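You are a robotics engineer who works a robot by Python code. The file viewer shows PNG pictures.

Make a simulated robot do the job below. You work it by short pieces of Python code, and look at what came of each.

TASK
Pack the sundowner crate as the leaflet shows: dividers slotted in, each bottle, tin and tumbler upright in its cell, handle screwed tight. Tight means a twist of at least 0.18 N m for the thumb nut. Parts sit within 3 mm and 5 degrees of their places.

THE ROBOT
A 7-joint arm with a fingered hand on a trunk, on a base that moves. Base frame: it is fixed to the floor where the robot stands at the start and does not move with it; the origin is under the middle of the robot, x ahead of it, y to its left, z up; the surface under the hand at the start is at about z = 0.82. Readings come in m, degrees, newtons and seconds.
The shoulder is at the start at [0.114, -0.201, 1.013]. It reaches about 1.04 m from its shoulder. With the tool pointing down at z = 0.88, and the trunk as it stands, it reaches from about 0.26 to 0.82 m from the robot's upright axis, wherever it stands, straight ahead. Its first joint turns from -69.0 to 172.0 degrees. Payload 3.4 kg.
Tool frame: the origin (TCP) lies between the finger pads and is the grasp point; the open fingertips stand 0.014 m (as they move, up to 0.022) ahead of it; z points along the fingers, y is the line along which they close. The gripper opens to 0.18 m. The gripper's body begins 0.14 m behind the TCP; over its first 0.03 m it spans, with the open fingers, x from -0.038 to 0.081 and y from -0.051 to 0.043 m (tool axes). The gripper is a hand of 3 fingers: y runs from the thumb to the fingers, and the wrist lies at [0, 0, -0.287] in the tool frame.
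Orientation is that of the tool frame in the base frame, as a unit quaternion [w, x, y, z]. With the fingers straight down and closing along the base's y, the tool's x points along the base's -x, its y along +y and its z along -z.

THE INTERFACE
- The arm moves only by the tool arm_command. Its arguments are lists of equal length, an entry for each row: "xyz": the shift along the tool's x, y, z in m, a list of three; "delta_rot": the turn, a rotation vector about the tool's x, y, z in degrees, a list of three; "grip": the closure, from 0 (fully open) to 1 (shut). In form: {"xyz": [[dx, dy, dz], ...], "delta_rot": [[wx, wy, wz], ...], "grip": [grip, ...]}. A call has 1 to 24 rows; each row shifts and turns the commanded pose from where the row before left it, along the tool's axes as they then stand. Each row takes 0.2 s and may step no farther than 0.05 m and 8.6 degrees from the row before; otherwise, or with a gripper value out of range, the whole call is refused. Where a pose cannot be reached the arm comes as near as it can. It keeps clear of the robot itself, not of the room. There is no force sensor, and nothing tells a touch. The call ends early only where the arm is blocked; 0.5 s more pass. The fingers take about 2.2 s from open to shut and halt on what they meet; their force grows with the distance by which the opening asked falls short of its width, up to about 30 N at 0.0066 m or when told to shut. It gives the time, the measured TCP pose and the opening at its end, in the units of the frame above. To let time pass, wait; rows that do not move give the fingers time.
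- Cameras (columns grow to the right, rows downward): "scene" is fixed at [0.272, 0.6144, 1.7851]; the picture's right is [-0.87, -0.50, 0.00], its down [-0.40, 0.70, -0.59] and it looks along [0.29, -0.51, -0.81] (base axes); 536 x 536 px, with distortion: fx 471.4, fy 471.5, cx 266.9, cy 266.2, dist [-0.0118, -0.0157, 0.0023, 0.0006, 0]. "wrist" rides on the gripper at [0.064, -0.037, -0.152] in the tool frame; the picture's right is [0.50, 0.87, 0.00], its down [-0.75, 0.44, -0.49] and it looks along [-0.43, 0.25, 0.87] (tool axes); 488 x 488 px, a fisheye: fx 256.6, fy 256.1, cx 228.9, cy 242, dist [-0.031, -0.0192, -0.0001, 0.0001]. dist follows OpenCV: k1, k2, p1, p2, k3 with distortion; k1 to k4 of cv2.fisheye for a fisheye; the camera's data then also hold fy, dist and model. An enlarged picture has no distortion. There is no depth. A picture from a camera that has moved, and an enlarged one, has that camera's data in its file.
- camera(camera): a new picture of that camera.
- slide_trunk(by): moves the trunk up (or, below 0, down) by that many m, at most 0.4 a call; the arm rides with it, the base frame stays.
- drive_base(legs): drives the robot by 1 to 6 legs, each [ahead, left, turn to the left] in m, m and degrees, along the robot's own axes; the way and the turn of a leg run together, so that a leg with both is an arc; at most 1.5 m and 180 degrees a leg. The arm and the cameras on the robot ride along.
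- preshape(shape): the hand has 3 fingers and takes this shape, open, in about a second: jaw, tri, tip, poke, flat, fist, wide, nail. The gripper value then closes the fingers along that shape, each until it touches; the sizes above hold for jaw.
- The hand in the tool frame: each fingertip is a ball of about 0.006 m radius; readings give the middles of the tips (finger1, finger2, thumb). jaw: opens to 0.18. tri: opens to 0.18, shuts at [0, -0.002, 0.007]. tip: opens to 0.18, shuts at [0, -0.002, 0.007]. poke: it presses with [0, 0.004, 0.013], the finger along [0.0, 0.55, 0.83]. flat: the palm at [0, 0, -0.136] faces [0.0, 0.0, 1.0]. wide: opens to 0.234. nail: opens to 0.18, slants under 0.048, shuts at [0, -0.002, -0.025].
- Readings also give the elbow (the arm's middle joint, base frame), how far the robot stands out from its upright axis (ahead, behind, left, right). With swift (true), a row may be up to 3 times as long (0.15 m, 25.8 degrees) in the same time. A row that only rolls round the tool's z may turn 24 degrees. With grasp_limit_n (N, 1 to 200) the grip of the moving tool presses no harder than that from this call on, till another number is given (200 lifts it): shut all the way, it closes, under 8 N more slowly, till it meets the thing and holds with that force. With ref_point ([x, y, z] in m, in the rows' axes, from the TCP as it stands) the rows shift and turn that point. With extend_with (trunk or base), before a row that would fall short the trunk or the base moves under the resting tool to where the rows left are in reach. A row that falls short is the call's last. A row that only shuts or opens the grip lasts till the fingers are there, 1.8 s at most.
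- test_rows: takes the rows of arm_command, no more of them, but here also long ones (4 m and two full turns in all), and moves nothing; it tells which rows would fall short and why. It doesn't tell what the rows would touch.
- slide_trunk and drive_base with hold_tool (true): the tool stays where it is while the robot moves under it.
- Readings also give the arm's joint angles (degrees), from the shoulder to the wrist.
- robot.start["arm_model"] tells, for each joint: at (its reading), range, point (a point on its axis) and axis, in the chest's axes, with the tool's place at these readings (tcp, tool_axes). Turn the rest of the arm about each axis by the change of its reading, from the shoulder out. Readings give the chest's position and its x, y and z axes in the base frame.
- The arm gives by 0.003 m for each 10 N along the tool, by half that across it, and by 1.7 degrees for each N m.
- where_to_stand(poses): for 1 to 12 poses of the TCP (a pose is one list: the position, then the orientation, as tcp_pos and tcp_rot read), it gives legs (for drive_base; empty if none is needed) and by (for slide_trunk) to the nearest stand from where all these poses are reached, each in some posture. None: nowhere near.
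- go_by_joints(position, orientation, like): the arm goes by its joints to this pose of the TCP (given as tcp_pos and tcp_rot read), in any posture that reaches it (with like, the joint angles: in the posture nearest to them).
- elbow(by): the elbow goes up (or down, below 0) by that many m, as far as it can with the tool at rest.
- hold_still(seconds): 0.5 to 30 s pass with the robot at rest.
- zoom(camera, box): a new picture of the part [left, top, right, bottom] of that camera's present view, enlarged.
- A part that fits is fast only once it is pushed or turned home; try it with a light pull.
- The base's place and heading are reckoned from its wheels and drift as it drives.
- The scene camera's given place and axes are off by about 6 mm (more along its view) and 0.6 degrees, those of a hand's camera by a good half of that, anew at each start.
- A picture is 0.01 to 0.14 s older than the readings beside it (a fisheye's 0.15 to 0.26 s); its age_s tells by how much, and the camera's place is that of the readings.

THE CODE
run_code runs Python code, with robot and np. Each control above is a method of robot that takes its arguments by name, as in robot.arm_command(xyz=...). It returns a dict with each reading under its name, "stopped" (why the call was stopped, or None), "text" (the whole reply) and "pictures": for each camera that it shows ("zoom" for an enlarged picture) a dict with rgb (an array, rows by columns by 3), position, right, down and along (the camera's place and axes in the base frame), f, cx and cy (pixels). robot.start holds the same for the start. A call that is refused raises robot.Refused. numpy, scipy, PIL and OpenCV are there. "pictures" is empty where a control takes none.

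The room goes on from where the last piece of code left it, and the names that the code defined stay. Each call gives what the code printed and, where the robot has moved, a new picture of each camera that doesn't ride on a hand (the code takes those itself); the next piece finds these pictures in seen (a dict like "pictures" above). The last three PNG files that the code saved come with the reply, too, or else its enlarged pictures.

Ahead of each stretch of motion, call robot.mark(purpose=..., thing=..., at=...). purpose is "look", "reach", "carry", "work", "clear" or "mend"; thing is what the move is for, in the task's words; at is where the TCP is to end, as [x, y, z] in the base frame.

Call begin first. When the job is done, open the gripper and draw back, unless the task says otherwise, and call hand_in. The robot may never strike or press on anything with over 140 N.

Request:
begin()

```text
The code runs in /workdir/runs/start0.
time: 0.0
tcp_pos: [0.3945, -0.2012, 1.1567]
tcp_rot: [-0.001, 0.001, 1.0, 0.002]
opening: 0.1797
shape: jaw
fingertips: [[0.0834, 0.048, 0.006], [-0.0834, 0.0475, 0.007], [-0.0006, -0.0959, 0.0076]]
joint angles: [24.2, 147.0, 26.3, 98.2, -27.0, 101.9, 117.0]
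elbow: [0.1111, -0.3985, 1.3435]
trunk travel left (down, up): [-0.125, 0.417]
robot x, y, heading: [0.0035, 0.0016, 0.1]
stands out: [0.488, 0.256, 0.239, 0.488]
chest position: [0.0985, -0.0037, 1.0172]
chest axes: [[0.9473, 0.0013, -0.3204], [0.0, 1.0, 0.0041], [0.3204, -0.0039, 0.9473]]
at 0 s; pictures: scene
```

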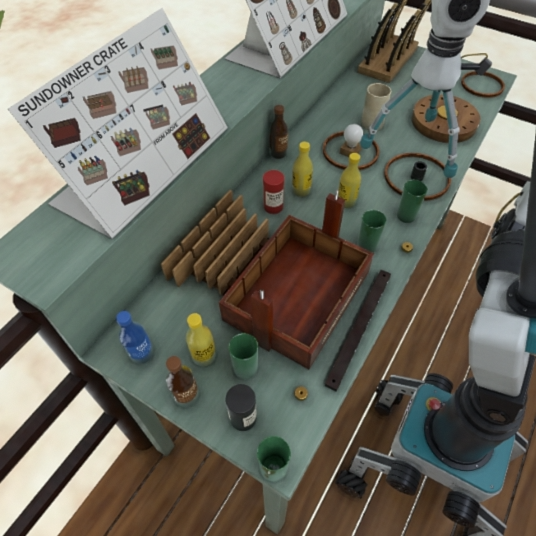

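```python
from PIL import Image
import os, json
print(os.getcwd())
def save(p,name):
    Image.fromarray(p['rgb']).save(name)
print({k:(v if k not in('pictures','text') else '') for k,v in robot.start.items()})
r=robot.zoom(camera='scene',box=[0,0,240,240])
p=r['pictures']['zoom']; print(p['rgb'].shape,{k:v for k,v in p.items() if k!='rgb'}); save(p,'leaf.png')
r=robot.zoom(camera='scene',box=[150,170,410,430]); save(r['pictures']['zoom'],'crate.png')
r=robot.camera(camera='wrist'); p=r['pictures']['wrist']; save(p,'w0.png');print({k:v for k,v in p.items() if k!='rgb'})
```

```text
/workdir/runs/start0
{'stopped': None, 'text': '', 'time': 0.0, 'tcp_pos': [0.3945, -0.2012, 1.1567], 'tcp_rot': [-0.001, 0.001, 1.0, 0.002], 'opening': 0.1797, 'shape': 'jaw', 'fingertips': [[0.0834, 0.048, 0.006], [-0.0834, 0.0475, 0.007], [-0.0006, -0.0959, 0.0076]], 'joint angles': [24.2, 147.0, 26.3, 98.2, -27.0, 101.9, 117.0], 'elbow': [0.1111, -0.3985, 1.3435], 'trunk travel left (down, up)': [-0.125, 0.417], 'robot x, y, heading': [0.0035, 0.0016, 0.1], 'stands out': [0.488, 0.256, 0.239, 0.488], 'chest position': [0.0985, -0.0037, 1.0172], 'chest axes': [[0.9473, 0.0013, -0.3204], [0.0, 1.0, 0.0041], [0.3204, -0.0039, 0.9473]], 'pictures': '', 'arm_model': {'at': [24.2, 147.04, 26.27, 98.15, -27.0, 101.91, 116.99], 'range': [[-66.0, 170.0], [-23.0, 147.0], [-147.0, 147.0], [2.0, 144.0], [-164.0, 164.0], [-115.0, 115.0], [-172.0, 172.0]], 'point': [[0.0163, -0.1219, 0.0003], [0.0162, -0.1968, 0.0006], [-0.0239, -0.2592, 0.089], [-0.0944, -0.3929, 0.3143], [-0.0158, -0.3577, 0.3952], [0.1393, -0.191, 0.4995], [0.157, -0.1913, 0.4474]], 'axis': [[-0.0013, -1.0, 0.0039], [-0.9107, -0.0004, -0.413], [-0.3473, -0.5407, 0.7662], [-0.6037, 0.7541, 0.2586], [0.7596, 0.4456, 0.4737], [-0.428,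 0.8909, -0.1518], [0.3223, -0.0065, -0.9466]], 'slides': [False, False, False, False, False, False, False], 'tcp': [0.2319, -0.1928, 0.2276], 'tool_axes': [[-0.9466, -0.0003, -0.3223], [0.0018, 1.0, -0.0063], [0.3223, -0.0065, -0.9466]]}}
(536, 536, 3) {'position': array([0.272 , 0.6144, 1.7851]), 'right': array([-0.8668, -0.4987,  0.    ]), 'down': array([-0.4029,  0.7002, -0.5894]), 'along': array([ 0.2939, -0.5108, -0.8079]), 'f': 1028.6, 'cx': 594.1, 'cy': 593.0, 'age_s': 0.075}
{'position': array([ 0.3311, -0.2398,  1.3093]), 'right': array([-5.007e-01,  8.657e-01,  1.000e-04]), 'down': array([0.7545, 0.4362, 0.4903]), 'along': array([ 0.4243,  0.2456, -0.8715]), 'f': 256.6, 'cx': 228.9, 'cy': 242.0, 'fy': 256.1, 'dist': array([-0.031 , -0.0192, -0.0001,  0.0001]), 'model': 'fisheye', 'age_s': 0.245}
at 0 s; pictures: leaf.png, crate.png, w0.png
```

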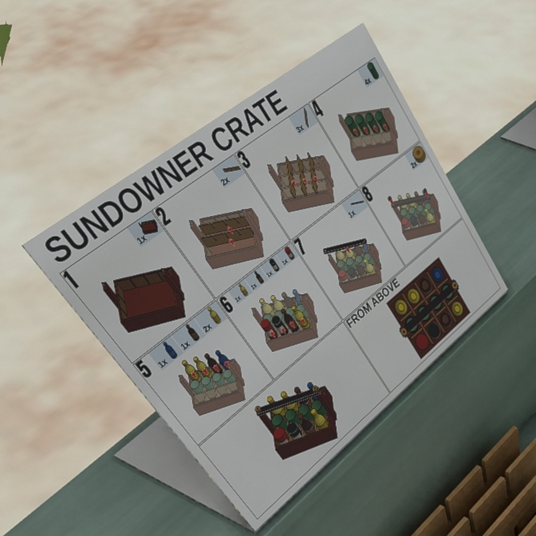

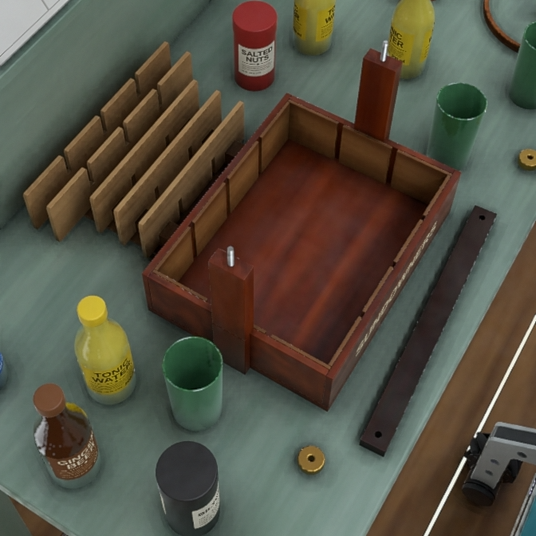

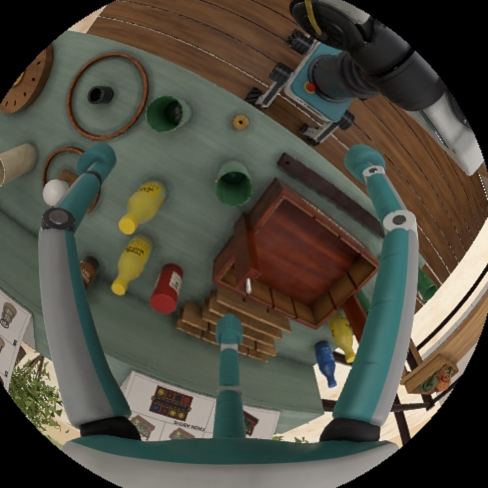

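```python
def z(box,name,cam='scene'):
    r=robot.zoom(camera=cam,box=box); p=r['pictures']['zoom']; save(p,name); return p
a=z([150,100,220,170],'a.png')
b=z([65,115,155,205],'b.png')
c=z([130,30,220,120],'c.png')
```

```text
at 0 s; pictures: a.png, b.png, c.png
```

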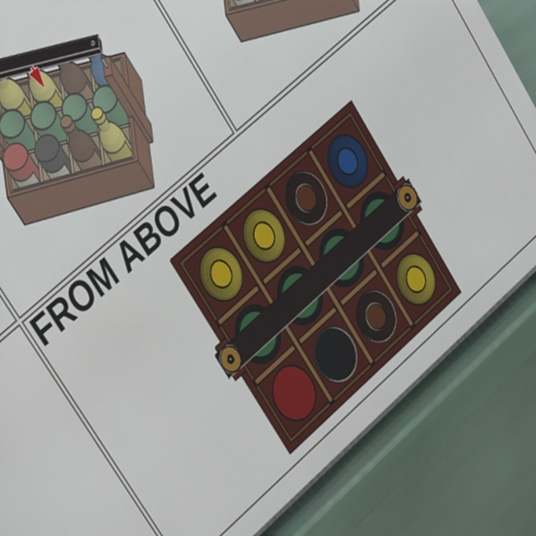

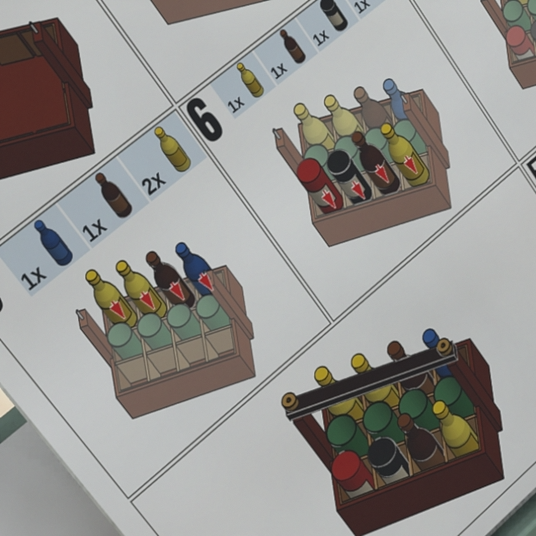

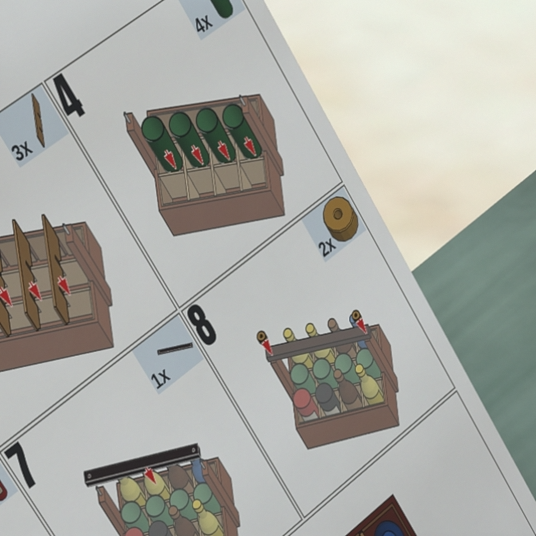

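```python
a=z([75,40,165,130],'a.png')
b=z([25,85,115,175],'b.png')
c=z([155,185,275,305],'c.png')
```

```text
at 0 s; pictures: a.png, b.png, c.png
```

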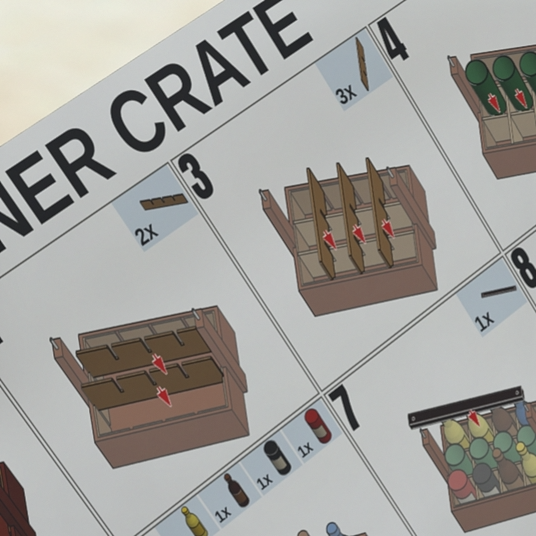

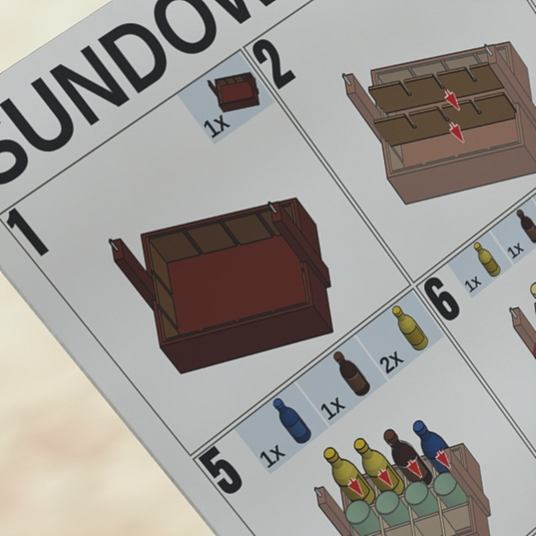

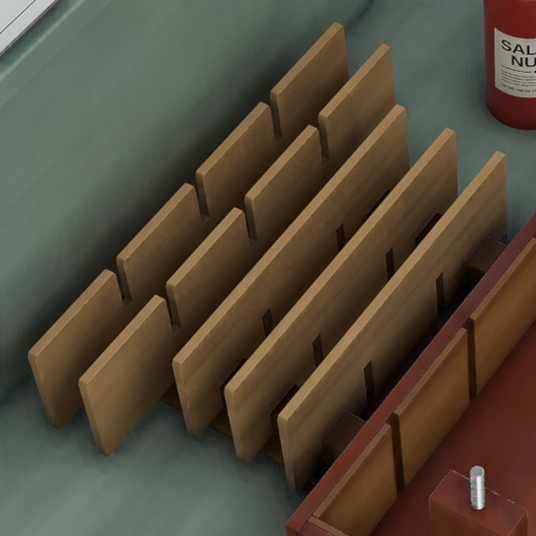

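```python
a=z([100,290,320,510],'a.png')
b=z([250,85,450,285],'b.png')
c=z([220,0,520,160],'c.png')
```

```text
at 0 s; pictures: a.png, b.png, c.png
```

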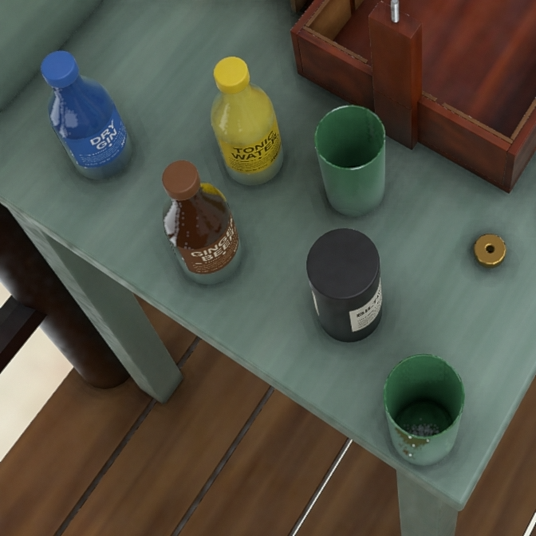

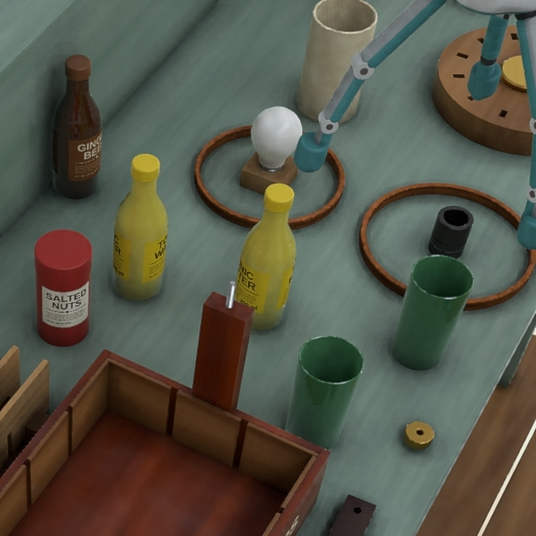

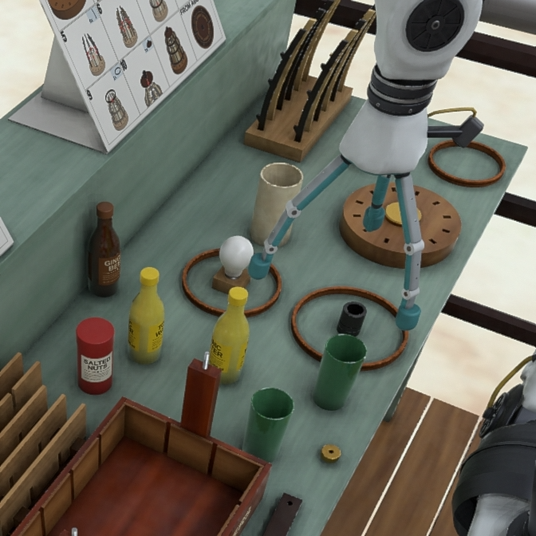

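```python
import cv2, pickle
from scipy.spatial.transform import Rotation as Rot
from scipy.optimize import least_squares
np.set_printoptions(precision=4,suppress=True,linewidth=160)
def Rq(q): return Rot.from_quat([q[1],q[2],q[3],q[0]]).as_matrix()
def qR(R):
    q=Rot.from_matrix(R).as_quat(); return [q[3],q[0],q[1],q[2]]
def camR(p): return np.array([p['right'],p['down'],p['along']]).T
def ray(p,u,v):
    if 'dist' in p and p.get('model')=='fisheye':
        K=np.array([[p['f'],0,p['cx']],[0,p['fy'],p['cy']],[0,0,1.]])
        x=(u-p['cx'])/p['f']; y=(v-p['cy'])/p['fy']; td=np.hypot(x,y); t=td; k=p['dist']
        for i in range(30): t=td/(1+k[0]*t**2+k[1]*t**4+k[2]*t**6+k[3]*t**8)
        d=np.array([np.sin(t)*x/max(td,1e-9),np.sin(t)*y/max(td,1e-9),np.cos(t)])
    elif 'dist' in p:
        K=np.array([[p['f'],0,p['cx']],[0,p['fy'],p['cy']],[0,0,1.]])
        x,y=cv2.undistortPoints(np.array([[[u,v]]],float),K,np.array(p['dist'],float))[0,0]; d=np.array([x,y,1])
    else:
        d=np.array([(u-p['cx'])/p['f'],(v-p['cy'])/p['f'],1])
    d=camR(p)@d; return d/np.linalg.norm(d)
def proj(p,X):
    X=np.atleast_2d(X); c=(X-p['position'])@camR(p)
    if p.get('model')=='fisheye':
        r=np.hypot(c[:,0],c[:,1]); t=np.arctan2(r,c[:,2]); k=p['dist']
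        td=t*(1+k[0]*t**2+k[1]*t**4+k[2]*t**6+k[3]*t**8)
        return np.c_[p['cx']+p['f']*td*c[:,0]/r,p['cy']+p['fy']*td*c[:,1]/r]
    if 'dist' in p:
        K=np.array([[p['f'],0,p['cx']],[0,p['fy'],p['cy']],[0,0,1.]])
        return cv2.projectPoints(c,np.zeros(3),np.zeros(3),K,np.array(p['dist'],float))[0][:,0]
    return np.c_[p['cx']+p['f']*c[:,0]/c[:,2],p['cy']+p['f']*c[:,1]/c[:,2]]
def onz(p,u,v,zz):
    d=ray(p,u,v); return p['position']+d*(zz-p['position'][2])/d[2]
def tri(obs):
    A=np.zeros((3,3));b=np.zeros(3)
    for p,u,v in obs:
        d=ray(p,u,v);M=np.eye(3)-np.outer(d,d);A+=M;b+=M@p['position']
    X=np.linalg.solve(A,b)
    return X,[float(np.linalg.norm(np.cross(X-p['position'],ray(p,u,v)))) for p,u,v in obs]
P={}
P['s0']=robot.start['pictures']['scene']
P['w0']=robot.camera(camera='wrist')['pictures']['wrist']
P['w0a']=z([200,160,400,360],'a.png','wrist')
P['w0b']=z([80,90,290,300],'b.png','wrist')
P['w0c']=z([170,260,300,390],'c.png','wrist')
for k in ['w0a','w0b','w0c']: print({a:b for a,b in P[k].items() if a!='rgb'},P[k]['rgb'].shape)
```

```text
{'position': array([ 0.3311, -0.2398,  1.3093]), 'right': array([-0.5007,  0.8657,  0.0001]), 'down': array([0.7545, 0.4362, 0.4903]), 'along': array([ 0.4243,  0.2456, -0.8715]), 'f': 469.3, 'cx': 58.9, 'cy': 192.1, 'age_s': 0.245} (488, 488, 3)
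{'position': array([ 0.3311, -0.2398,  1.3093]), 'right': array([-0.5007,  0.8657,  0.0001]), 'down': array([0.7545, 0.4362, 0.4903]), 'along': array([ 0.4243,  0.2456, -0.8715]), 'f': 445.8, 'cx': 361.2, 'cy': 369.0, 'age_s': 0.245} (488, 488, 3)
{'position': array([ 0.3311, -0.2398,  1.3093]), 'right': array([-0.5007,  0.8657,  0.0001]), 'down': array([0.7545, 0.4362, 0.4903]), 'along': array([ 0.4243,  0.2456, -0.8715]), 'f': 790.5, 'cx': 220.3, 'cy': -56.0, 'age_s': 0.245} (488, 488, 3)
at 0 s; pictures: a.png, b.png, c.png
```

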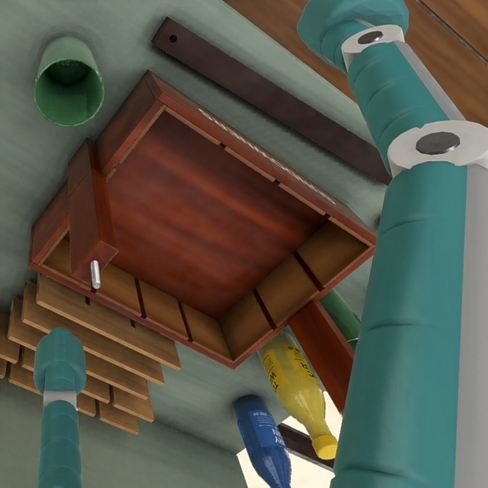

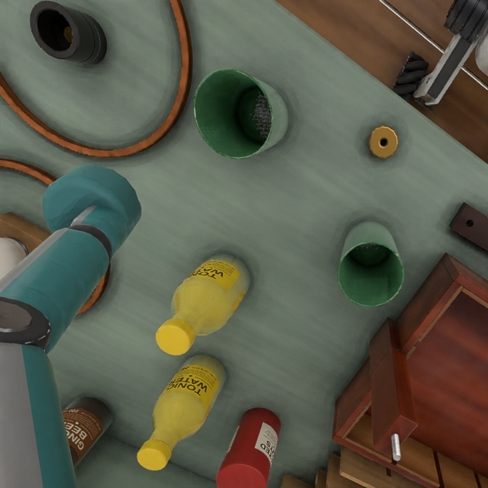

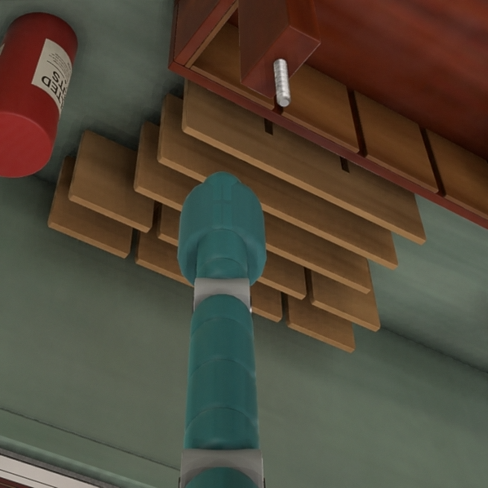

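```python
P['f1']=z([345,95,405,155],'a.png')
P['f2']=z([420,115,485,180],'b.png')
P['f3']=z([30,130,140,240],'c.png','wrist')
st=robot.start
R0=Rq(st['tcp_rot']);T0=np.array(st['tcp_pos'])
tips=np.array([T0+R0@np.array(t) for t in st['fingertips']]);print(tips)
for k in ['f1','f2','f3','w0a','w0b','w0c']: print(k,proj(P[k],tips).round(1).tolist(),P[k]['f'])
```

```text
[[ 0.3112 -0.153   1.1511]
 [ 0.478  -0.1538  1.1497]
 [ 0.3949 -0.2971  1.1487]]
f1 [[894.9, 704.4], [191.6, 458.6], [735.9, 239.3]] 4159.1
f2 [[212.0, 488.4], [-435.2, 262.3], [65.7, 60.4]] 3827.2
f3 [[1052.9, 224.8], [711.2, 638.2], [383.9, 224.7]] 609.6
w0a [[323.8, 21.7], [60.7, 339.9], [-191.3, 21.6]] 469.3
w0b [[612.8, 207.1], [362.9, 509.4], [123.6, 207.0]] 445.8
w0c [[666.4, -343.1], [223.3, 193.0], [-201.1, -343.3]] 790.5
at 0 s; pictures: a.png, b.png, c.png
```

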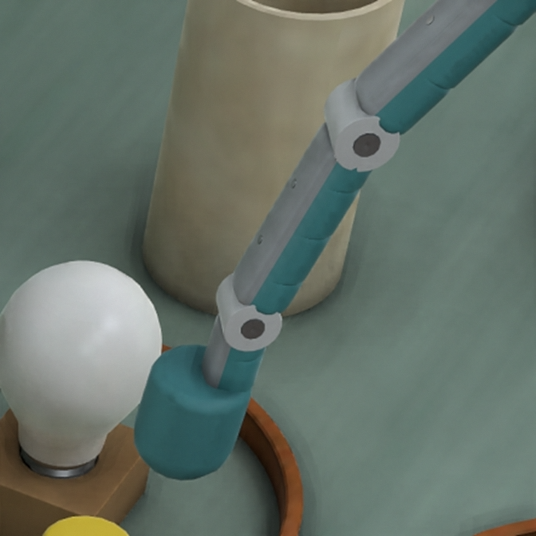

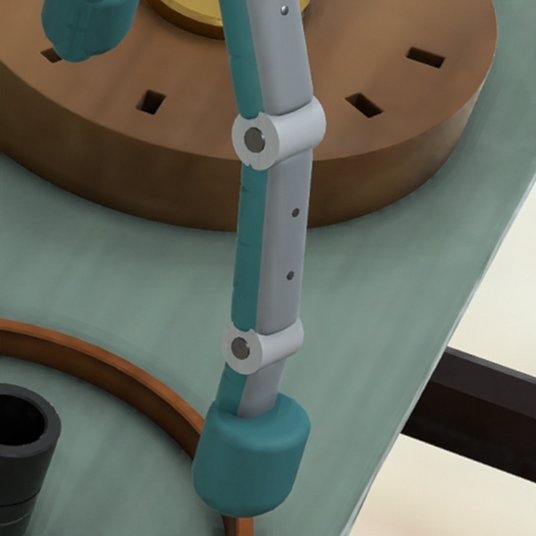

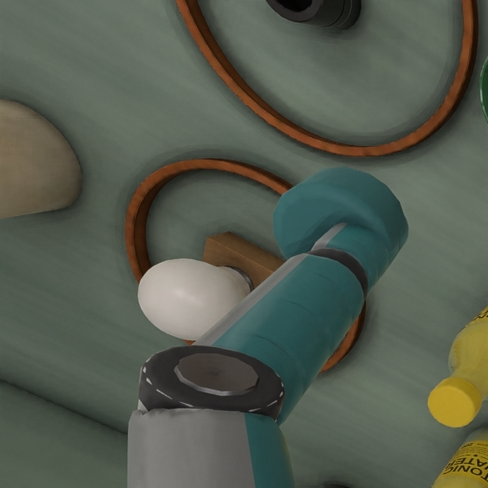

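```python
P['c1']=z([210,200,390,380],'a.png')
P['c2']=z([155,185,275,305],'b.png')
P['c3']=z([205,165,345,305],'c.png','wrist')
```

```text
at 0 s; pictures: a.png, b.png, c.png
```

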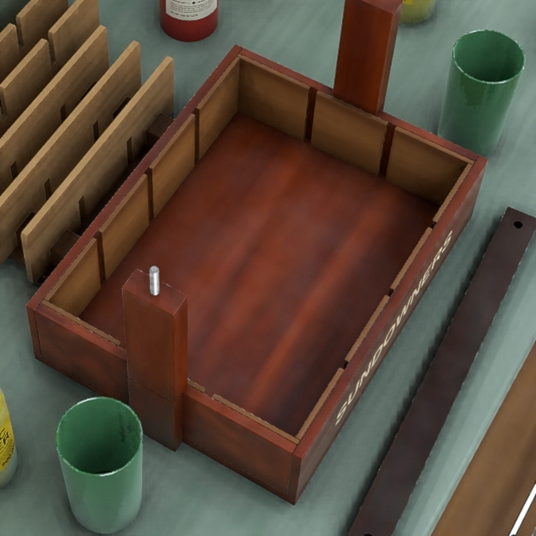

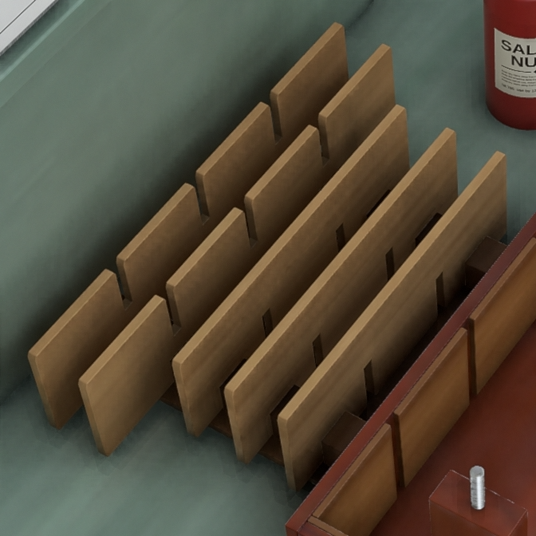

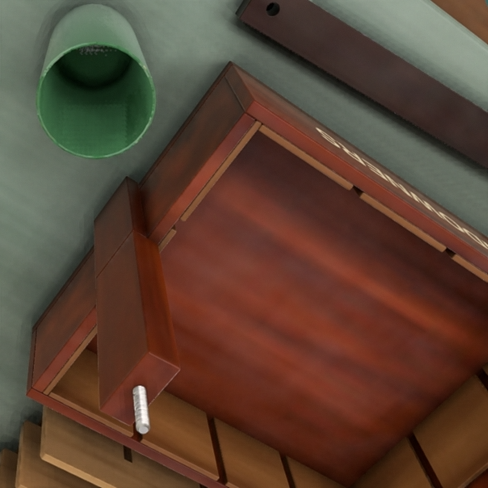

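```python
def T(*o):
    X,e=tri([(P[k],u,v) for k,u,v in o]); return X,np.round(np.array(e)*1000,1)
print('A',T(('c1',237,45),('c3',27,395)))
print('B',T(('c1',487,159),('c3',246,111)))
print('C',T(('c1',299,455),('w0a',378,243)))
print('D',T(('c1',27,304),('w0a',233,367)))
for n,(u,v) in dict(A=(237,45),B=(487,159),C=(299,455),D=(27,304)).items(): print(n,onz(P['c1'],u,v,0.88))
print('Cb',onz(P['c1'],295,504,0.82),'Db',onz(P['c1'],36,357,0.82),'Bb',onz(P['c3'],231,62,0.82))
# dividers top corners, right (-y) end ; left end
for n,a,b in [('s1R',(502,152),(183,130)),('s2R',(451,128),(159,160)),('s3R',(401,105),(135,188)),('l1R',(387,44),(68,199)),('l2R',(339,23),(48,226)),
 ('s1L',(283,419),(425,241)),('s2L',(229,390),(397,265)),('s3L',(178,362),(371,289)),('l1L',(84,383),(380,328)),('l2L',(33,355),(355,349))]:
    print(n,T(('c2',*a),('w0c',*b)))
```

```text
A (array([ 0.6227, -0.1087,  0.9054]), array([0.7, 0.7]))
B (array([ 0.3967, -0.0989,  0.9077]), array([4.4, 4.4]))
C (array([0.4104, 0.2003, 0.9003]), array([3.4, 3.4]))
D (array([0.6375, 0.192 , 0.9012]), array([1.3, 1.3]))
A [ 0.632  -0.1291  0.88  ]
B [ 0.3961 -0.1207  0.88  ]
C [0.4101 0.1912 0.88  ]
D [0.6449 0.1824 0.88  ]
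Cb [0.404  0.1998 0.82  ] Db [0.6365 0.1911 0.82  ] Bb [ 0.3958 -0.0943  0.82  ]
s1R (array([ 0.6674, -0.0736,  0.9007]), array([1.4, 1.4]))
s2R (array([ 0.7011, -0.0748,  0.9005]), array([0.8, 0.8]))
s3R (array([ 0.7353, -0.0765,  0.8993]), array([0.5, 0.5]))
l1R (array([ 0.7679, -0.1138,  0.9001]), array([1.1, 1.1]))
l2R (array([ 0.8018, -0.1147,  0.8996]), array([0.9, 0.9]))
s1L (array([0.6751, 0.139 , 0.8981]), array([1.6, 1.6]))
s2L (array([0.709 , 0.1376, 0.8973]), array([0.9, 0.9]))
s3L (array([0.742 , 0.1362, 0.8977]), array([0.8, 0.8]))
l1L (array([0.7775, 0.1711, 0.8973]), array([1.6, 1.6]))
l2L (array([0.8116, 0.1697, 0.8969]), array([1.3, 1.3]))
at 0 s; pictures: none, as the robot has not moved
```

```python
P['L']=z([105,295,315,505],'a.png')
P['Rr']=z([250,90,440,280],'b.png')
P['H']=z([280,235,450,405],'c.png')
```

```text
at 0 s; pictures: a.png, b.png, c.png
```

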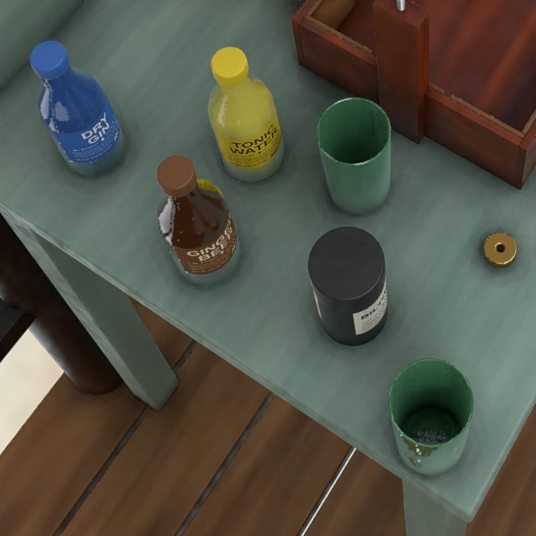

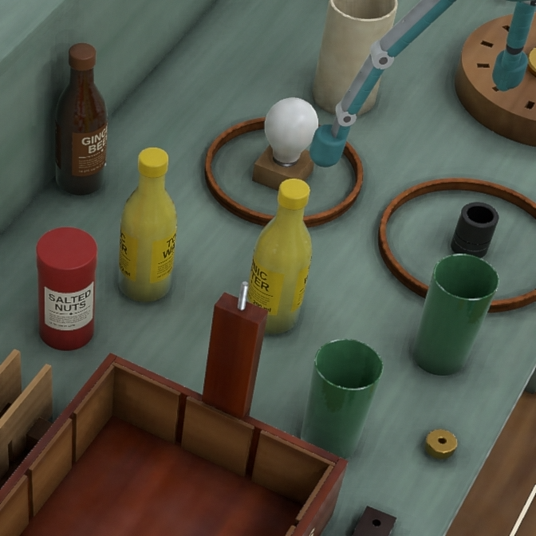

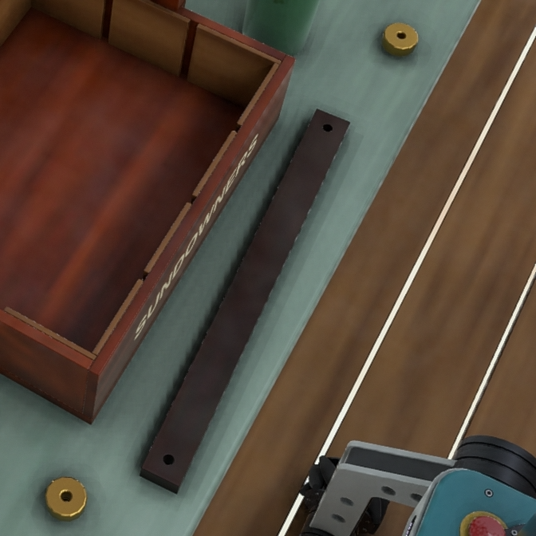

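```python
print('nutR',T(('H',401,35),('w0b',383,142)))
print('holeR',T(('H',327,128),('w0b',470,223)))
print('studR top',T(('Rr',245,284),('c3',143,428)))
print('tum1',T(('Rr',348,362),('w0b',371,275)))
print('tum2',T(('Rr',465,276),('w0b',234,114)))
print('yel1',T(('Rr',294,189),('w0b',174,338)))
print('yel2',T(('Rr',153,158),('w0b',152,457)))
print('red',T(('Rr',67,248),('w0c',16,148)))
for n,k,u,v,h in [('brownR','Rr',82,52,.99),('blue','L',49,56,.99),('yelL','L',229,62,.99),('brownL','L',176,173,.99),('tum3','L',354,131,.935),('tum4','L',432,398,.935),('black','L',347,263,.935),('nutL','H',66,495,.84),('holeL','H',168,460,.84),('studL','c1',154,269,1.01),('edge','H',480,0,.825),('edge','H',193,535,.825),('corner','L',470,519,.825),('side','L',0,205,.825)]:
    print(n,onz(P[k],u,v,h))
```

```text
nutR (array([ 0.3364, -0.2127,  0.8468]), array([1.1, 1.1]))
holeR (array([ 0.3545, -0.0984,  0.8445]), array([1.3, 1.3]))
studR top (array([ 0.5091, -0.1055,  1.0504]), array([0.4, 0.4]))
tum1 (array([ 0.4283, -0.174 ,  0.9378]), array([0.3, 0.3]))
tum2 (array([ 0.3754, -0.32  ,  0.9413]), array([0.9, 0.9]))
yel1 (array([ 0.5383, -0.2927,  0.9907]), array([2.1, 2.1]))
yel2 (array([ 0.6697, -0.2715,  0.9869]), array([1.6, 1.6]))
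red (array([ 0.7044, -0.1733,  0.9395]), array([1.3, 1.3]))
brownR [ 0.8036 -0.3769  0.99  ]
blue [0.7414 0.3555 0.99  ]
yelL [0.6195 0.2914 0.99  ]
brownL [0.5999 0.3848 0.99  ]
tum3 [0.5232 0.271  0.935 ]
tum4 [0.3719 0.4155 0.935 ]
black [0.4721 0.3639 0.935 ]
nutL [0.393 0.262 0.84 ]
holeL [0.345  0.2064 0.84  ]
studL [0.5336 0.18   1.01  ]
edge [ 0.2921 -0.3011  0.825 ]
edge [0.3097 0.2389 0.825 ]
corner [0.3191 0.4499 0.825 ]
side [0.7799 0.4353 0.825 ]
at 0 s; pictures: none, as the robot has not moved
```

```python
def Rdown(psi):
    return Rot.from_euler('z',psi,degrees=True).as_matrix()@np.diag([-1.,1,-1])
def pose(x,y,zz,psi): return [x,y,zz]+[float(a) for a in qR(Rdown(psi))]
sets={'div':[pose(.81,.03,.885,90),pose(.81,.03,1.0,90),pose(.48,.045,1.12,90),pose(.48,.045,.885,90),pose(.52,.12,.885,0),pose(.52,-.03,.885,180)],
'all':[pose(.81,.03,.885,90),pose(.81,.03,1.0,90),pose(.80,-.377,.98,90),pose(.80,-.377,1.1,90),pose(.74,.355,.98,90),pose(.74,.355,1.12,90),pose(.37,.415,.92,90),pose(.336,-.21,.835,90),pose(.35,.05,.835,90),pose(.375,-.32,.92,90),pose(.51,-.105,1.06,90),pose(.52,.2,1.06,90)],
'nofarR':[pose(.81,.03,.885,90),pose(.81,.03,1.0,90),pose(.67,-.27,1.12,90),pose(.74,.355,.98,90),pose(.74,.355,1.12,90),pose(.37,.415,.92,90),pose(.336,-.21,.835,90),pose(.35,.05,.835,90),pose(.375,-.32,.92,90),pose(.51,-.105,1.06,90),pose(.52,.2,1.06,90)]}
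for k,v in sets.items():
    r=robot.where_to_stand(poses=v); print(k,r['text'])
```

```text
div legs: [[0.15, 0.15, 0.0]]
by: 0.0
all legs: [[0.15, 0.075, 0.0], [0.0, 0.0, 30.0]]
by: 0.4
nofarR legs: [[0.15, 0.15, 0.0], [0.0, 0.0, 30.0]]
by: 0.4
at 0 s; pictures: scene
```

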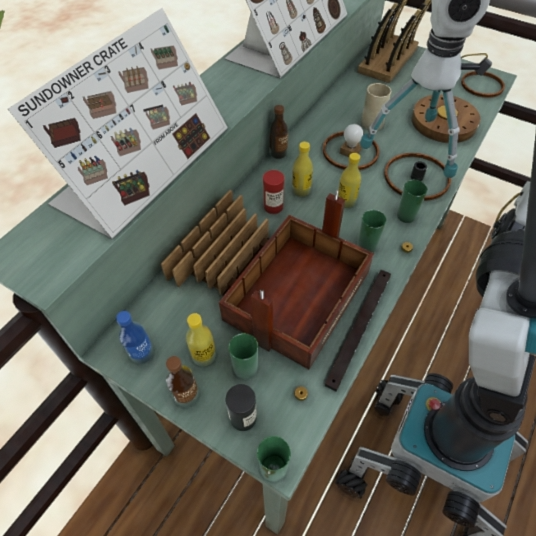

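```python
AM=robot.start['arm_model']
q0=np.array(AM['at']);PT=np.array(AM['point']);AX=np.array(AM['axis']);AX/=np.linalg.norm(AX,axis=1)[:,None]
RG=np.array(AM['range']);TCP0=np.array(AM['tcp']);TA0=np.array(AM['tool_axes']).T
def fk_chest(q):
    R=np.eye(3);t=np.zeros(3);pts=[];axs=[]
    for i in range(7):
        pts.append(R@PT[i]+t);axs.append(R@AX[i])
        Ri=Rot.from_rotvec(AX[i]*np.radians(q[i]-q0[i])).as_matrix()
        t=R@(PT[i]-Ri@PT[i])+t;R=R@Ri
    return R@TCP0+t,R@TA0,np.array(pts),np.array(axs)
def chest(st): return np.array(st['chest position']),np.array(st['chest axes']).T
def fk(q,ch):
    p,R,pts,axs=fk_chest(q);return ch[0]+ch[1]@p,ch[1]@R,ch[0]+pts@ch[1].T,axs@ch[1].T
ch0=chest(st)
print(fk(q0,ch0)[0],fk(q0,ch0)[2])
def ik(p,R,ch,qi,it=150,margin=3):
    q=np.array(qi,float);lo=RG[:,0]+margin;hi=RG[:,1]-margin;q=np.clip(q,lo,hi)
    for k in range(it):
        pp,RR,pts,axs=fk(q,ch)
        e=np.r_[p-pp,0.3*Rot.from_matrix(R@RR.T).as_rotvec()]
        if np.linalg.norm(e)<2e-4:break
        J=np.r_[np.cross(axs,pp-pts).T,0.3*axs.T]
        w=np.ones(7)
        for _ in range(3):
            Jw=J*w;dq=w*(Jw.T@np.linalg.solve(Jw@Jw.T+1e-4*np.eye(6),e))
            bad=((q<=lo)&(dq<0))|((q>=hi)&(dq>0))
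            if not bad.any():break
            w[bad]=0
        dq=np.degrees(dq);m=np.abs(dq).max()
        if m>10:dq*=10/m
        q=np.clip(q+dq,lo,hi)
    return q,np.linalg.norm(e)
tg={'l2':(.81,.03,.885),'l2up':(.81,.03,1.0),'over':(.48,.045,1.12),'in':(.48,.045,.885),'brownR':(.80,-.377,.98),'brownRup':(.80,-.377,1.12),'blue':(.74,.355,.98),'blueup':(.74,.355,1.12),'tum4':(.37,.415,.92),'tum4up':(.37,.415,1.15),'nutR':(.336,-.21,.835),'handle':(.35,.05,.835),'handleup':(.35,.05,1.08),'tum2':(.375,-.32,.92),'tum2up':(.375,-.32,1.1),'studR':(.51,-.105,1.06),'studL':(.52,.2,1.06),'hi':(.52,.05,1.22)}
def evalstand(ch):
    out=[]
    for k,p in tg.items():
        q,e=ik(np.array(p),Rdown(90),ch,q0+np.array([0,0,0,0,0,0,-90]),it=60)
        out.append((k,round(e*1000),q.round().astype(int).tolist()))
    return out
for dx,dy,dz in [(0.05,0.2,0),(0.08,0.22,0.2)]:
    print(dx,dy,dz)
    for o in evalstand((ch0[0]+[dx,dy,dz],ch0[1])):print('  ',o)
```

```text
[ 0.3911 -0.1971  1.1577] [[ 0.114  -0.1256  1.0118]
 [ 0.114  -0.2005  1.0118]
 [ 0.1044 -0.2633  1.1081]
 [ 0.1098 -0.3979  1.3436]
 [ 0.2102 -0.363   1.3952]
 [ 0.3905 -0.1965  1.445 ]
 [ 0.3906 -0.1965  1.3899]]
0.05 0.2 0
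   ('l2', 41, [-53, 144, 80, 64, -76, 93, 30])
   ('l2up', 69, [-49, 144, 90, 58, -79, 104, 29])
   ('over', 0, [9, 144, 42, 98, -33, 99, 38])
   ('in', 0, [3, 144, 25, 126, -45, 63, 44])
   ('brownR', 29, [-45, 144, 39, 7, -53, 104, -33])
   ('brownRup', 74, [-38, 144, 104, 9, -120, 112, -32])
   ('blue', 201, [-48, 144, 86, 92, -68, 74, 59])
   ('blueup', 260, [-35, 144, 86, 77, -58, 88, 63])
   ('tum4', 220, [-31, 144, 84, 124, -57, 60, 98])
   ('tum4up', 243, [-12, 144, 86, 100, -36, 80, 86])
   ('nutR', 0, [83, 123, -54, 134, -71, 90, 15])
   ('handle', 23, [-63, 127, 105, 141, -67, 100, 90])
   ('handleup', 0, [33, 144, 29, 121, -23, 92, 39])
   ('tum2', 0, [81, 117, -44, 109, -71, 105, -1])
   ('tum2up', 0, [52, 132, -16, 89, -54, 112, -12])
   ('studR', 0, [19, 135, 18, 100, -42, 95, 20])
   ('studL', 68, [-30, 144, 86, 97, -53, 98, 71])
   ('hi', 27, [-2, 144, 60, 79, -39, 112, 40])
0.08 0.22 0.2
   ('l2', 7, [-63, 144, 68, 69, -77, 76, 31])
   ('l2up', 1, [-63, 144, 86, 67, -84, 94, 31])
   ('over', 0, [14, 143, 20, 128, -40, 67, 39])
   ('in', 0, [-23, 144, 23, 134, -79, 43, 70])
   ('brownR', 0, [-50, 135, 22, 28, -36, 82, -30])
   ('brownRup', 3, [-48, 144, -17, 7, 3, 101, -39])
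   ('blue', 196, [-56, 144, 80, 93, -78, 70, 69])
   ('blueup', 177, [-52, 144, 87, 93, -72, 76, 64])
   ('tum4', 193, [-63, 144, 80, 135, -86, 58, 98])
   ('tum4up', 224, [-22, 144, 84, 122, -51, 61, 99])
   ('nutR', 0, [74, 121, -87, 135, -97, 59, 16])
   ('handle', 48, [-42, 144, 32, 141, -97, 48, 93])
   ('handleup', 30, [-63, 126, 116, 141, -57, 107, 93])
   ('tum2', 0, [79, 124, -77, 117, -81, 72, -6])
   ('tum2up', 0, [87, 122, -53, 111, -72, 103, -6])
   ('studR', 0, [19, 121, 3, 122, -61, 77, 29])
   ('studL', 23, [-42, 144, 78, 117, -66, 82, 80])
   ('hi', 0, [12, 144, 28, 112, -35, 83, 35])
at 0 s; pictures: none, as the robot has not moved
```

```python
P['rb']=z([300,200,536,536],'a.png')
print(proj(P['rb'],np.array([[0,0,0],[0,0,.2],[0,0,.5],[0,0,.8],[.0985,0,1.017],[.114,-.2,1.013],[0,0,1.0]])))
rng=np.random.default_rng(0)
def allik(p,R,ch,n=12):
    sol=[]
    for i in range(n):
        q,e=ik(np.array(p),R,ch,rng.uniform(RG[:,0],RG[:,1]),it=60)
        if e<1e-3: sol.append(q)
    return sol
for k in ['l2','blue','tum4','brownR','handle']:
    s=allik(tg[k],Rdown(90),(ch0[0]+[.08,.2,.2],ch0[1]),n=16)
    print(k);print(np.round(s))
print(robot.test_rows(xyz=[[-0.41,0.23,0.27]],delta_rot=[[0,0,-90]],grip=[0.8])['text'])
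```

```text
[[339.7897 430.9553]
 [365.5006 407.6591]
 [416.3133 361.6186]
 [491.0453 293.9054]
 [484.0303 183.7402]
 [506.1195  67.1685]
 [564.0476 227.7593]]
l2
[[ 124.   30. -126.   68.  -66.   70.   29.]
 [  81.   27.  -43.   69. -127.  110.   25.]]
blue
[[ 126.   -1. -104.   79.  110.  -80. -104.]
 [ 132.   -3. -112.   79.  118.  -74. -107.]
 [ 137.   -8. -135.   60.  -38.   69.   46.]
 [ 100.   -2.  -71.   80.   78. -107. -102.]
 [  97.   -5.  -56.   58. -121.  112.   53.]
 [  99.   -4.  -61.   57. -116.  109.   55.]
 [ 102.   -3.  -67.   57. -109.  106.   56.]]
tum4
[[ 100.  -13.  -86.  105.  -96.   98.  117.]
 [ 156.  -20. -106.  126.  118.  -41.  -54.]
 [ 104.  -13.  -88.  105.  -94.   94.  117.]]
brownR
[[ 115.   51.  -94.   31.  -89.   94.  -21.]
 [ 111.   12.   83.   31.  -86.  -96.  137.]
 [ 128.   49. -136.   32.  -57.   85.  -23.]
 [ -40.  144.   15.   51.  147.  -72.  167.]
 [ 107.   13.   68.   31.  -70. -100.  138.]
 [ 102.   15.   51.   33.  -52. -105.  140.]
 [ 128.   16.  138.   35. -145.  -79.  143.]
 [ -40.  144.   15.   51.  147.  -72.  167.]
 [ -63.  129.   80.   31.  -85.   93.  -21.]
 [ 123.   14.  125.   33. -130.  -83.  140.]
 [ 112.    9.   85.   57.   90.   95.  -67.]
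 [ 103.   50.  -55.   32. -119.  103.  -22.]]
handle
[]
would fall short: row 1 (row 1: joint 2 at its end (1 is at the shoulder); short by 0.308 m and 51.0 degrees; another posture of the arm reaches the last pose; with extend_with the robot looks for a place from which the rows are in reach)
fingertips at the last pose, as now bent (base frame): [[0.756, -0.054, 0.88], [0.756, 0.112, 0.881], [0.9, 0.029, 0.88]]
at 0 s; pictures: scene, a.png
```

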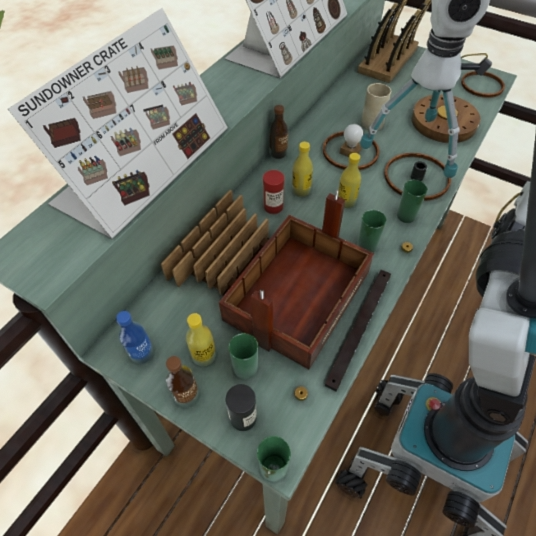

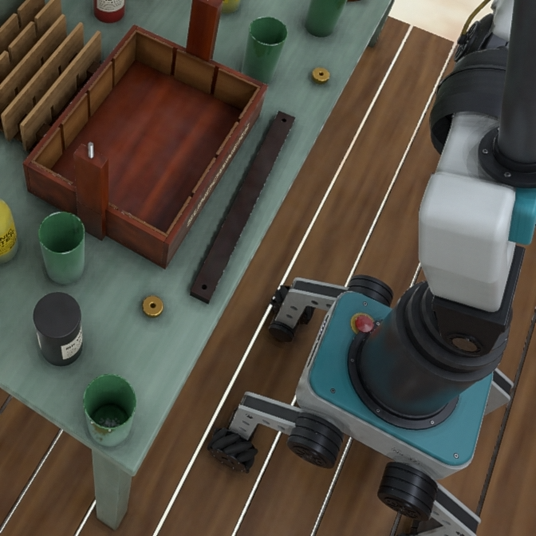

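```python
print('leg',onz(P['rb'],103,528,0),onz(P['rb'],122,520,0),'wheel',onz(P['rb'],232,452,0.04),onz(P['rb'],285,312,0.04))
def mkchest(bx,by,h,zc,bow):
    Rz=Rot.from_euler('z',h,degrees=True).as_matrix();Ry=Rot.from_euler('y',bow,degrees=True).as_matrix()
    return np.array([bx,by,zc])+Rz@np.array([0.307*np.sin(np.radians(bow)),0,0]),Rz@Ry
qn=np.array([110,30,-100,80,-85,80,0.])
for cfg in [(0.07,0.14,30,1.36,0),(0.07,0.14,30,1.36,5),(0.08,0.15,25,1.32,5)]:
    ch=mkchest(*cfg);print(cfg,fk(qn,ch)[2][1])
    for k,p in tg.items():
        q,e=ik(np.array(p),Rdown(90),ch,qn,it=80); print('  ',k,round(e*1000),q.round().astype(int).tolist(),fk(q,ch)[2][3].round(2))
```

```text
leg [0.3669 0.4318 0.    ] [0.3394 0.399  0.    ] wheel [0.1941 0.1715 0.04  ] [ 0.2104 -0.1793  0.04  ]
(0.07, 0.14, 30, 1.36, 0) [ 0.1824 -0.0223  1.3606]
   l2 0 [82, 54, -111, 55, -77, 65, 29] [ 0.54 -0.16  1.32]
   l2up 0 [94, 59, -111, 62, -80, 76, 32] [ 0.53 -0.18  1.37]
   over 0 [116, 82, -110, 130, -83, 92, 78] [ 0.44 -0.31  1.39]
   in 0 [89, 74, -122, 122, -109, 63, 83] [ 0.48 -0.27  1.34]
   brownR 0 [90, 77, -122, 30, -62, 75, -21] [ 0.46 -0.29  1.35]
   brownRup 0 [110, 79, -110, 32, -88, 93, -19] [ 0.45 -0.3   1.39]
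   blue 0 [89, 23, -107, 47, -79, 77, 53] [0.56 0.06 1.34]
   blueup 0 [100, 24, -105, 49, -75, 87, 54] [0.56 0.05 1.42]
   tum4 0 [88, 11, -111, 95, -93, 69, 114] [0.54 0.13 1.34]
   tum4up 0 [110, 15, -102, 99, -71, 80, 110] [0.53 0.1  1.49]
   nutR 0 [87, 129, -135, 127, -121, 52, 38] [ 0.14 -0.41  1.35]
   handle 0 [77, 63, -125, 135, -131, 63, 113] [ 0.51 -0.22  1.3 ]
   handleup 45 [38, 65, -32, 141, -89, 112, 97] [ 0.47 -0.25  1.24]
   tum2 0 [89, 143, -115, 117, -101, 67, 6] [ 0.06 -0.39  1.35]
   tum2up 17 [108, 144, -86, 121, -96, 112, 5] [ 0.07 -0.38  1.27]
   studR 0 [113, 109, -110, 125, -95, 96, 47] [ 0.3  -0.39  1.31]
   studL 0 [105, 53, -111, 113, -85, 78, 88] [ 0.54 -0.15  1.42]
   hi 0 [125, 77, -105, 119, -74, 102, 73] [ 0.45 -0.29  1.42]
(0.07, 0.14, 30, 1.36, 5) [ 0.2056 -0.009   1.3592]
   l2 0 [87, 59, -110, 62, -80, 65, 32] [ 0.55 -0.17  1.32]
   l2up 0 [99, 63, -110, 69, -82, 76, 34] [ 0.54 -0.19  1.37]
   over 0 [120, 85, -107, 135, -83, 94, 79] [ 0.45 -0.31  1.38]
   in 0 [92, 77, -121, 126, -112, 64, 85] [ 0.49 -0.27  1.34]
   brownR 0 [98, 83, -120, 37, -67, 75, -19] [ 0.46 -0.3   1.35]
   brownRup 0 [116, 85, -106, 38, -93, 95, -17] [ 0.45 -0.31  1.38]
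   blue 0 [94, 27, -106, 56, -81, 76, 58] [0.59 0.04 1.35]
   blueup 0 [106, 28, -104, 58, -77, 87, 59] [0.58 0.03 1.42]
   tum4 0 [92, 12, -110, 99, -96, 70, 119] [0.56 0.14 1.33]
   tum4up 0 [115, 15, -100, 103, -72, 81, 115] [0.55 0.11 1.48]
   nutR 0 [86, 130, -134, 127, -121, 48, 37] [ 0.16 -0.39  1.37]
   handle 0 [78, 65, -124, 138, -135, 66, 116] [ 0.53 -0.21  1.29]
   handleup 64 [41, 66, -31, 141, -87, 112, 96] [ 0.49 -0.25  1.24]
   tum2 0 [84, 144, -116, 117, -97, 58, 3] [ 0.08 -0.37  1.4 ]
   tum2up 35 [110, 144, -85, 119, -94, 112, 4] [ 0.09 -0.37  1.29]
   studR 0 [115, 113, -106, 129, -95, 97, 46] [ 0.29 -0.38  1.31]
   studL 0 [109, 55, -109, 118, -86, 80, 91] [ 0.56 -0.15  1.41]
   hi 0 [129, 80, -102, 123, -73, 104, 75] [ 0.47 -0.29  1.41]
(0.08, 0.15, 25, 1.32, 5) [ 0.2021 -0.0102  1.3192]
   l2 0 [91, 55, -109, 64, -82, 69, 33] [ 0.55 -0.18  1.29]
   l2up 0 [102, 58, -108, 69, -82, 81, 34] [ 0.54 -0.2   1.34]
   over 0 [123, 79, -104, 133, -77, 96, 79] [ 0.44 -0.31  1.36]
   in 0 [96, 75, -118, 129, -107, 69, 83] [ 0.47 -0.29  1.31]
   brownR 0 [101, 79, -114, 37, -75, 80, -18] [ 0.45 -0.3   1.32]
   brownRup 0 [118, 78, -105, 35, -93, 98, -18] [ 0.46 -0.3   1.36]
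   blue 0 [97, 22, -105, 57, -80, 79, 58] [0.58 0.04 1.33]
   blueup 0 [108, 22, -103, 56, -75, 90, 57] [0.58 0.04 1.4 ]
   tum4 0 [96, 8, -108, 101, -92, 72, 118] [0.56 0.13 1.32]
   tum4up 0 [119, 11, -98, 101, -67, 83, 112] [0.54 0.1  1.47]
   nutR 0 [89, 134, -127, 131, -117, 57, 29] [ 0.1  -0.38  1.33]
   handle 7 [87, 63, -126, 141, -128, 67, 112] [ 0.52 -0.23  1.27]
   handleup 59 [63, 64, -45, 141, -79, 112, 100] [ 0.5  -0.24  1.24]
   tum2 0 [91, 144, -108, 119, -98, 71, 1] [ 0.04 -0.36  1.33]
   tum2up 3 [109, 144, -79, 121, -90, 112, 1] [ 0.05 -0.36  1.26]
   studR 0 [119, 107, -105, 128, -90, 101, 47] [ 0.3  -0.38  1.28]
   studL 0 [112, 51, -106, 118, -82, 82, 90] [ 0.55 -0.15  1.39]
   hi 0 [131, 73, -100, 120, -68, 106, 74] [ 0.46 -0.29  1.4 ]
at 0 s; pictures: none, as the robot has not moved
```

```python
robot.mark(purpose='reach',thing='long divider',at=[0.772,0.04,0.885])
def show(r):
    print({k:r[k] for k in ['time','stopped','tcp_pos','tcp_rot','opening','joint angles'] if k in r})
st=robot.slide_trunk(by=0.36);print(st['text'])
ch=chest(st);print(fk(np.array(st['joint angles']),ch)[2][1])
```

```text
time: 4.8
tcp_pos: [0.3963, -0.2022, 1.5161]
tcp_rot: [0.003, -0.001, 1.0, 0.001]
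opening: 0.1797
shape: jaw
fingertips: [[0.0834, 0.048, 0.006], [-0.0834, 0.0475, 0.007], [-0.0006, -0.0959, 0.0076]]
joint angles: [-10.9, 147.2, 35.7, 85.1, -34.1, 102.8, 116.9]
elbow: [0.1085, -0.3932, 1.7021]
trunk travel left (down, up): [-0.485, 0.057]
robot x, y, heading: [0.0035, 0.0016, 0.1]
stands out: [0.488, 0.256, 0.239, 0.486]
chest position: [0.0034, -0.0058, 1.3764]
chest axes: [[1.0, 0.0, -0.0038], [0.0, 1.0, 0.0041], [0.0038, -0.0041, 1.0]]
[ 0.0196 -0.2026  1.3761]
at 5 s; pictures: scene
```

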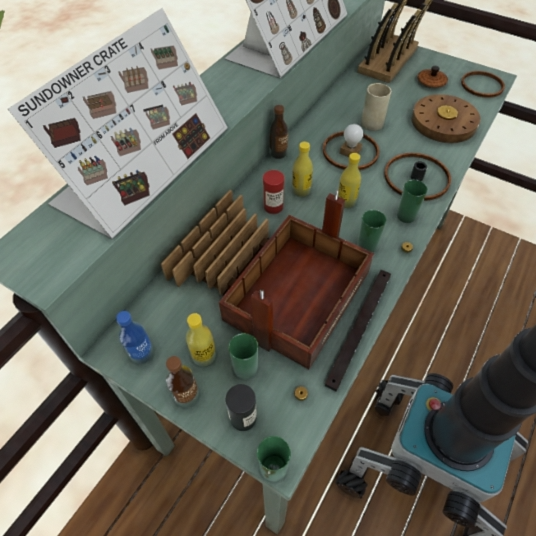

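```python
st=robot.drive_base(legs=[[0.09,0.12,30]]);print(st['text'])
ch=chest(st);print(fk(np.array(st['joint angles']),ch)[2][1])
P['w1']=robot.camera(camera='wrist')['pictures']['wrist'];save(P['w1'],'a.png')
ST={'w1':st}
```

```text
time: 7.4
tcp_pos: [0.4982, 0.1519, 1.5166]
tcp_rot: [-0.002, -0.251, 0.968, 0.0]
opening: 0.1797
shape: jaw
fingertips: [[0.0834, 0.048, 0.006], [-0.0834, 0.0475, 0.007], [-0.0006, -0.0959, 0.0076]]
joint angles: [-11.1, 147.5, 35.7, 84.7, -33.9, 103.2, 116.8]
elbow: [0.3421, -0.1523, 1.7007]
trunk travel left (down, up): [-0.482, 0.06]
robot x, y, heading: [0.0537, 0.1359, 29.1]
stands out: [0.487, 0.286, 0.267, 0.484]
chest position: [0.06, 0.1336, 1.3771]
chest axes: [[0.8747, 0.4846, -0.0037], [-0.4846, 0.8748, 0.004], [0.0051, -0.0017, 1.0]]
[ 0.1695 -0.0307  1.3769]
at 7 s; pictures: scene, a.png
```

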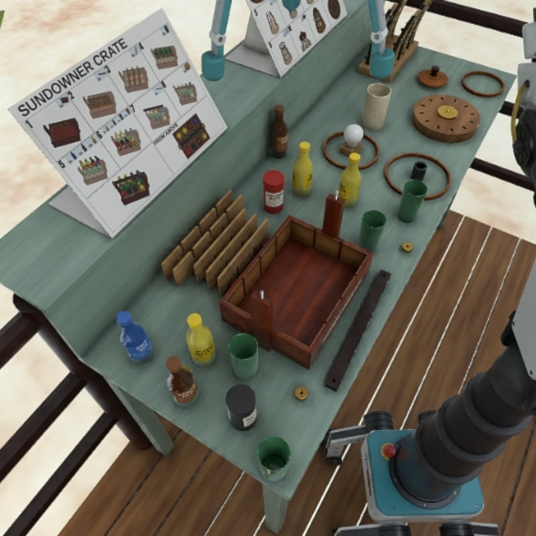

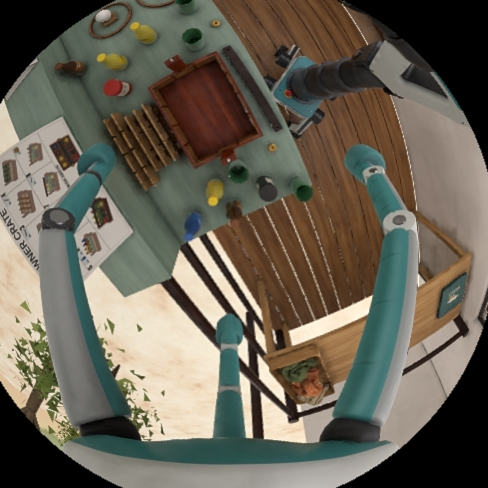

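```python
import time
t=time.time()
P['w1a']=z([140,45,290,195],'a.png','wrist');print(time.time()-t)
P['w1b']=z([175,130,325,280],'b.png','wrist')
P['w1c']=z([90,95,190,195],'c.png','wrist');print(time.time()-t)
print({a:b for a,b in P['w1a'].items() if a!='rgb'})
```

```text
1.2363684177398682
3.6093671321868896
{'position': array([0.4613, 0.09  , 1.6674]), 'right': array([-0.8569,  0.5155,  0.0015]), 'down': array([0.4498, 0.7462, 0.4906]), 'along': array([ 0.2519,  0.4211, -0.8714]), 'f': 539.8, 'cx': 288.9, 'cy': 588.1, 'age_s': 0.229}
at 7 s; pictures: a.png, b.png, c.png
```

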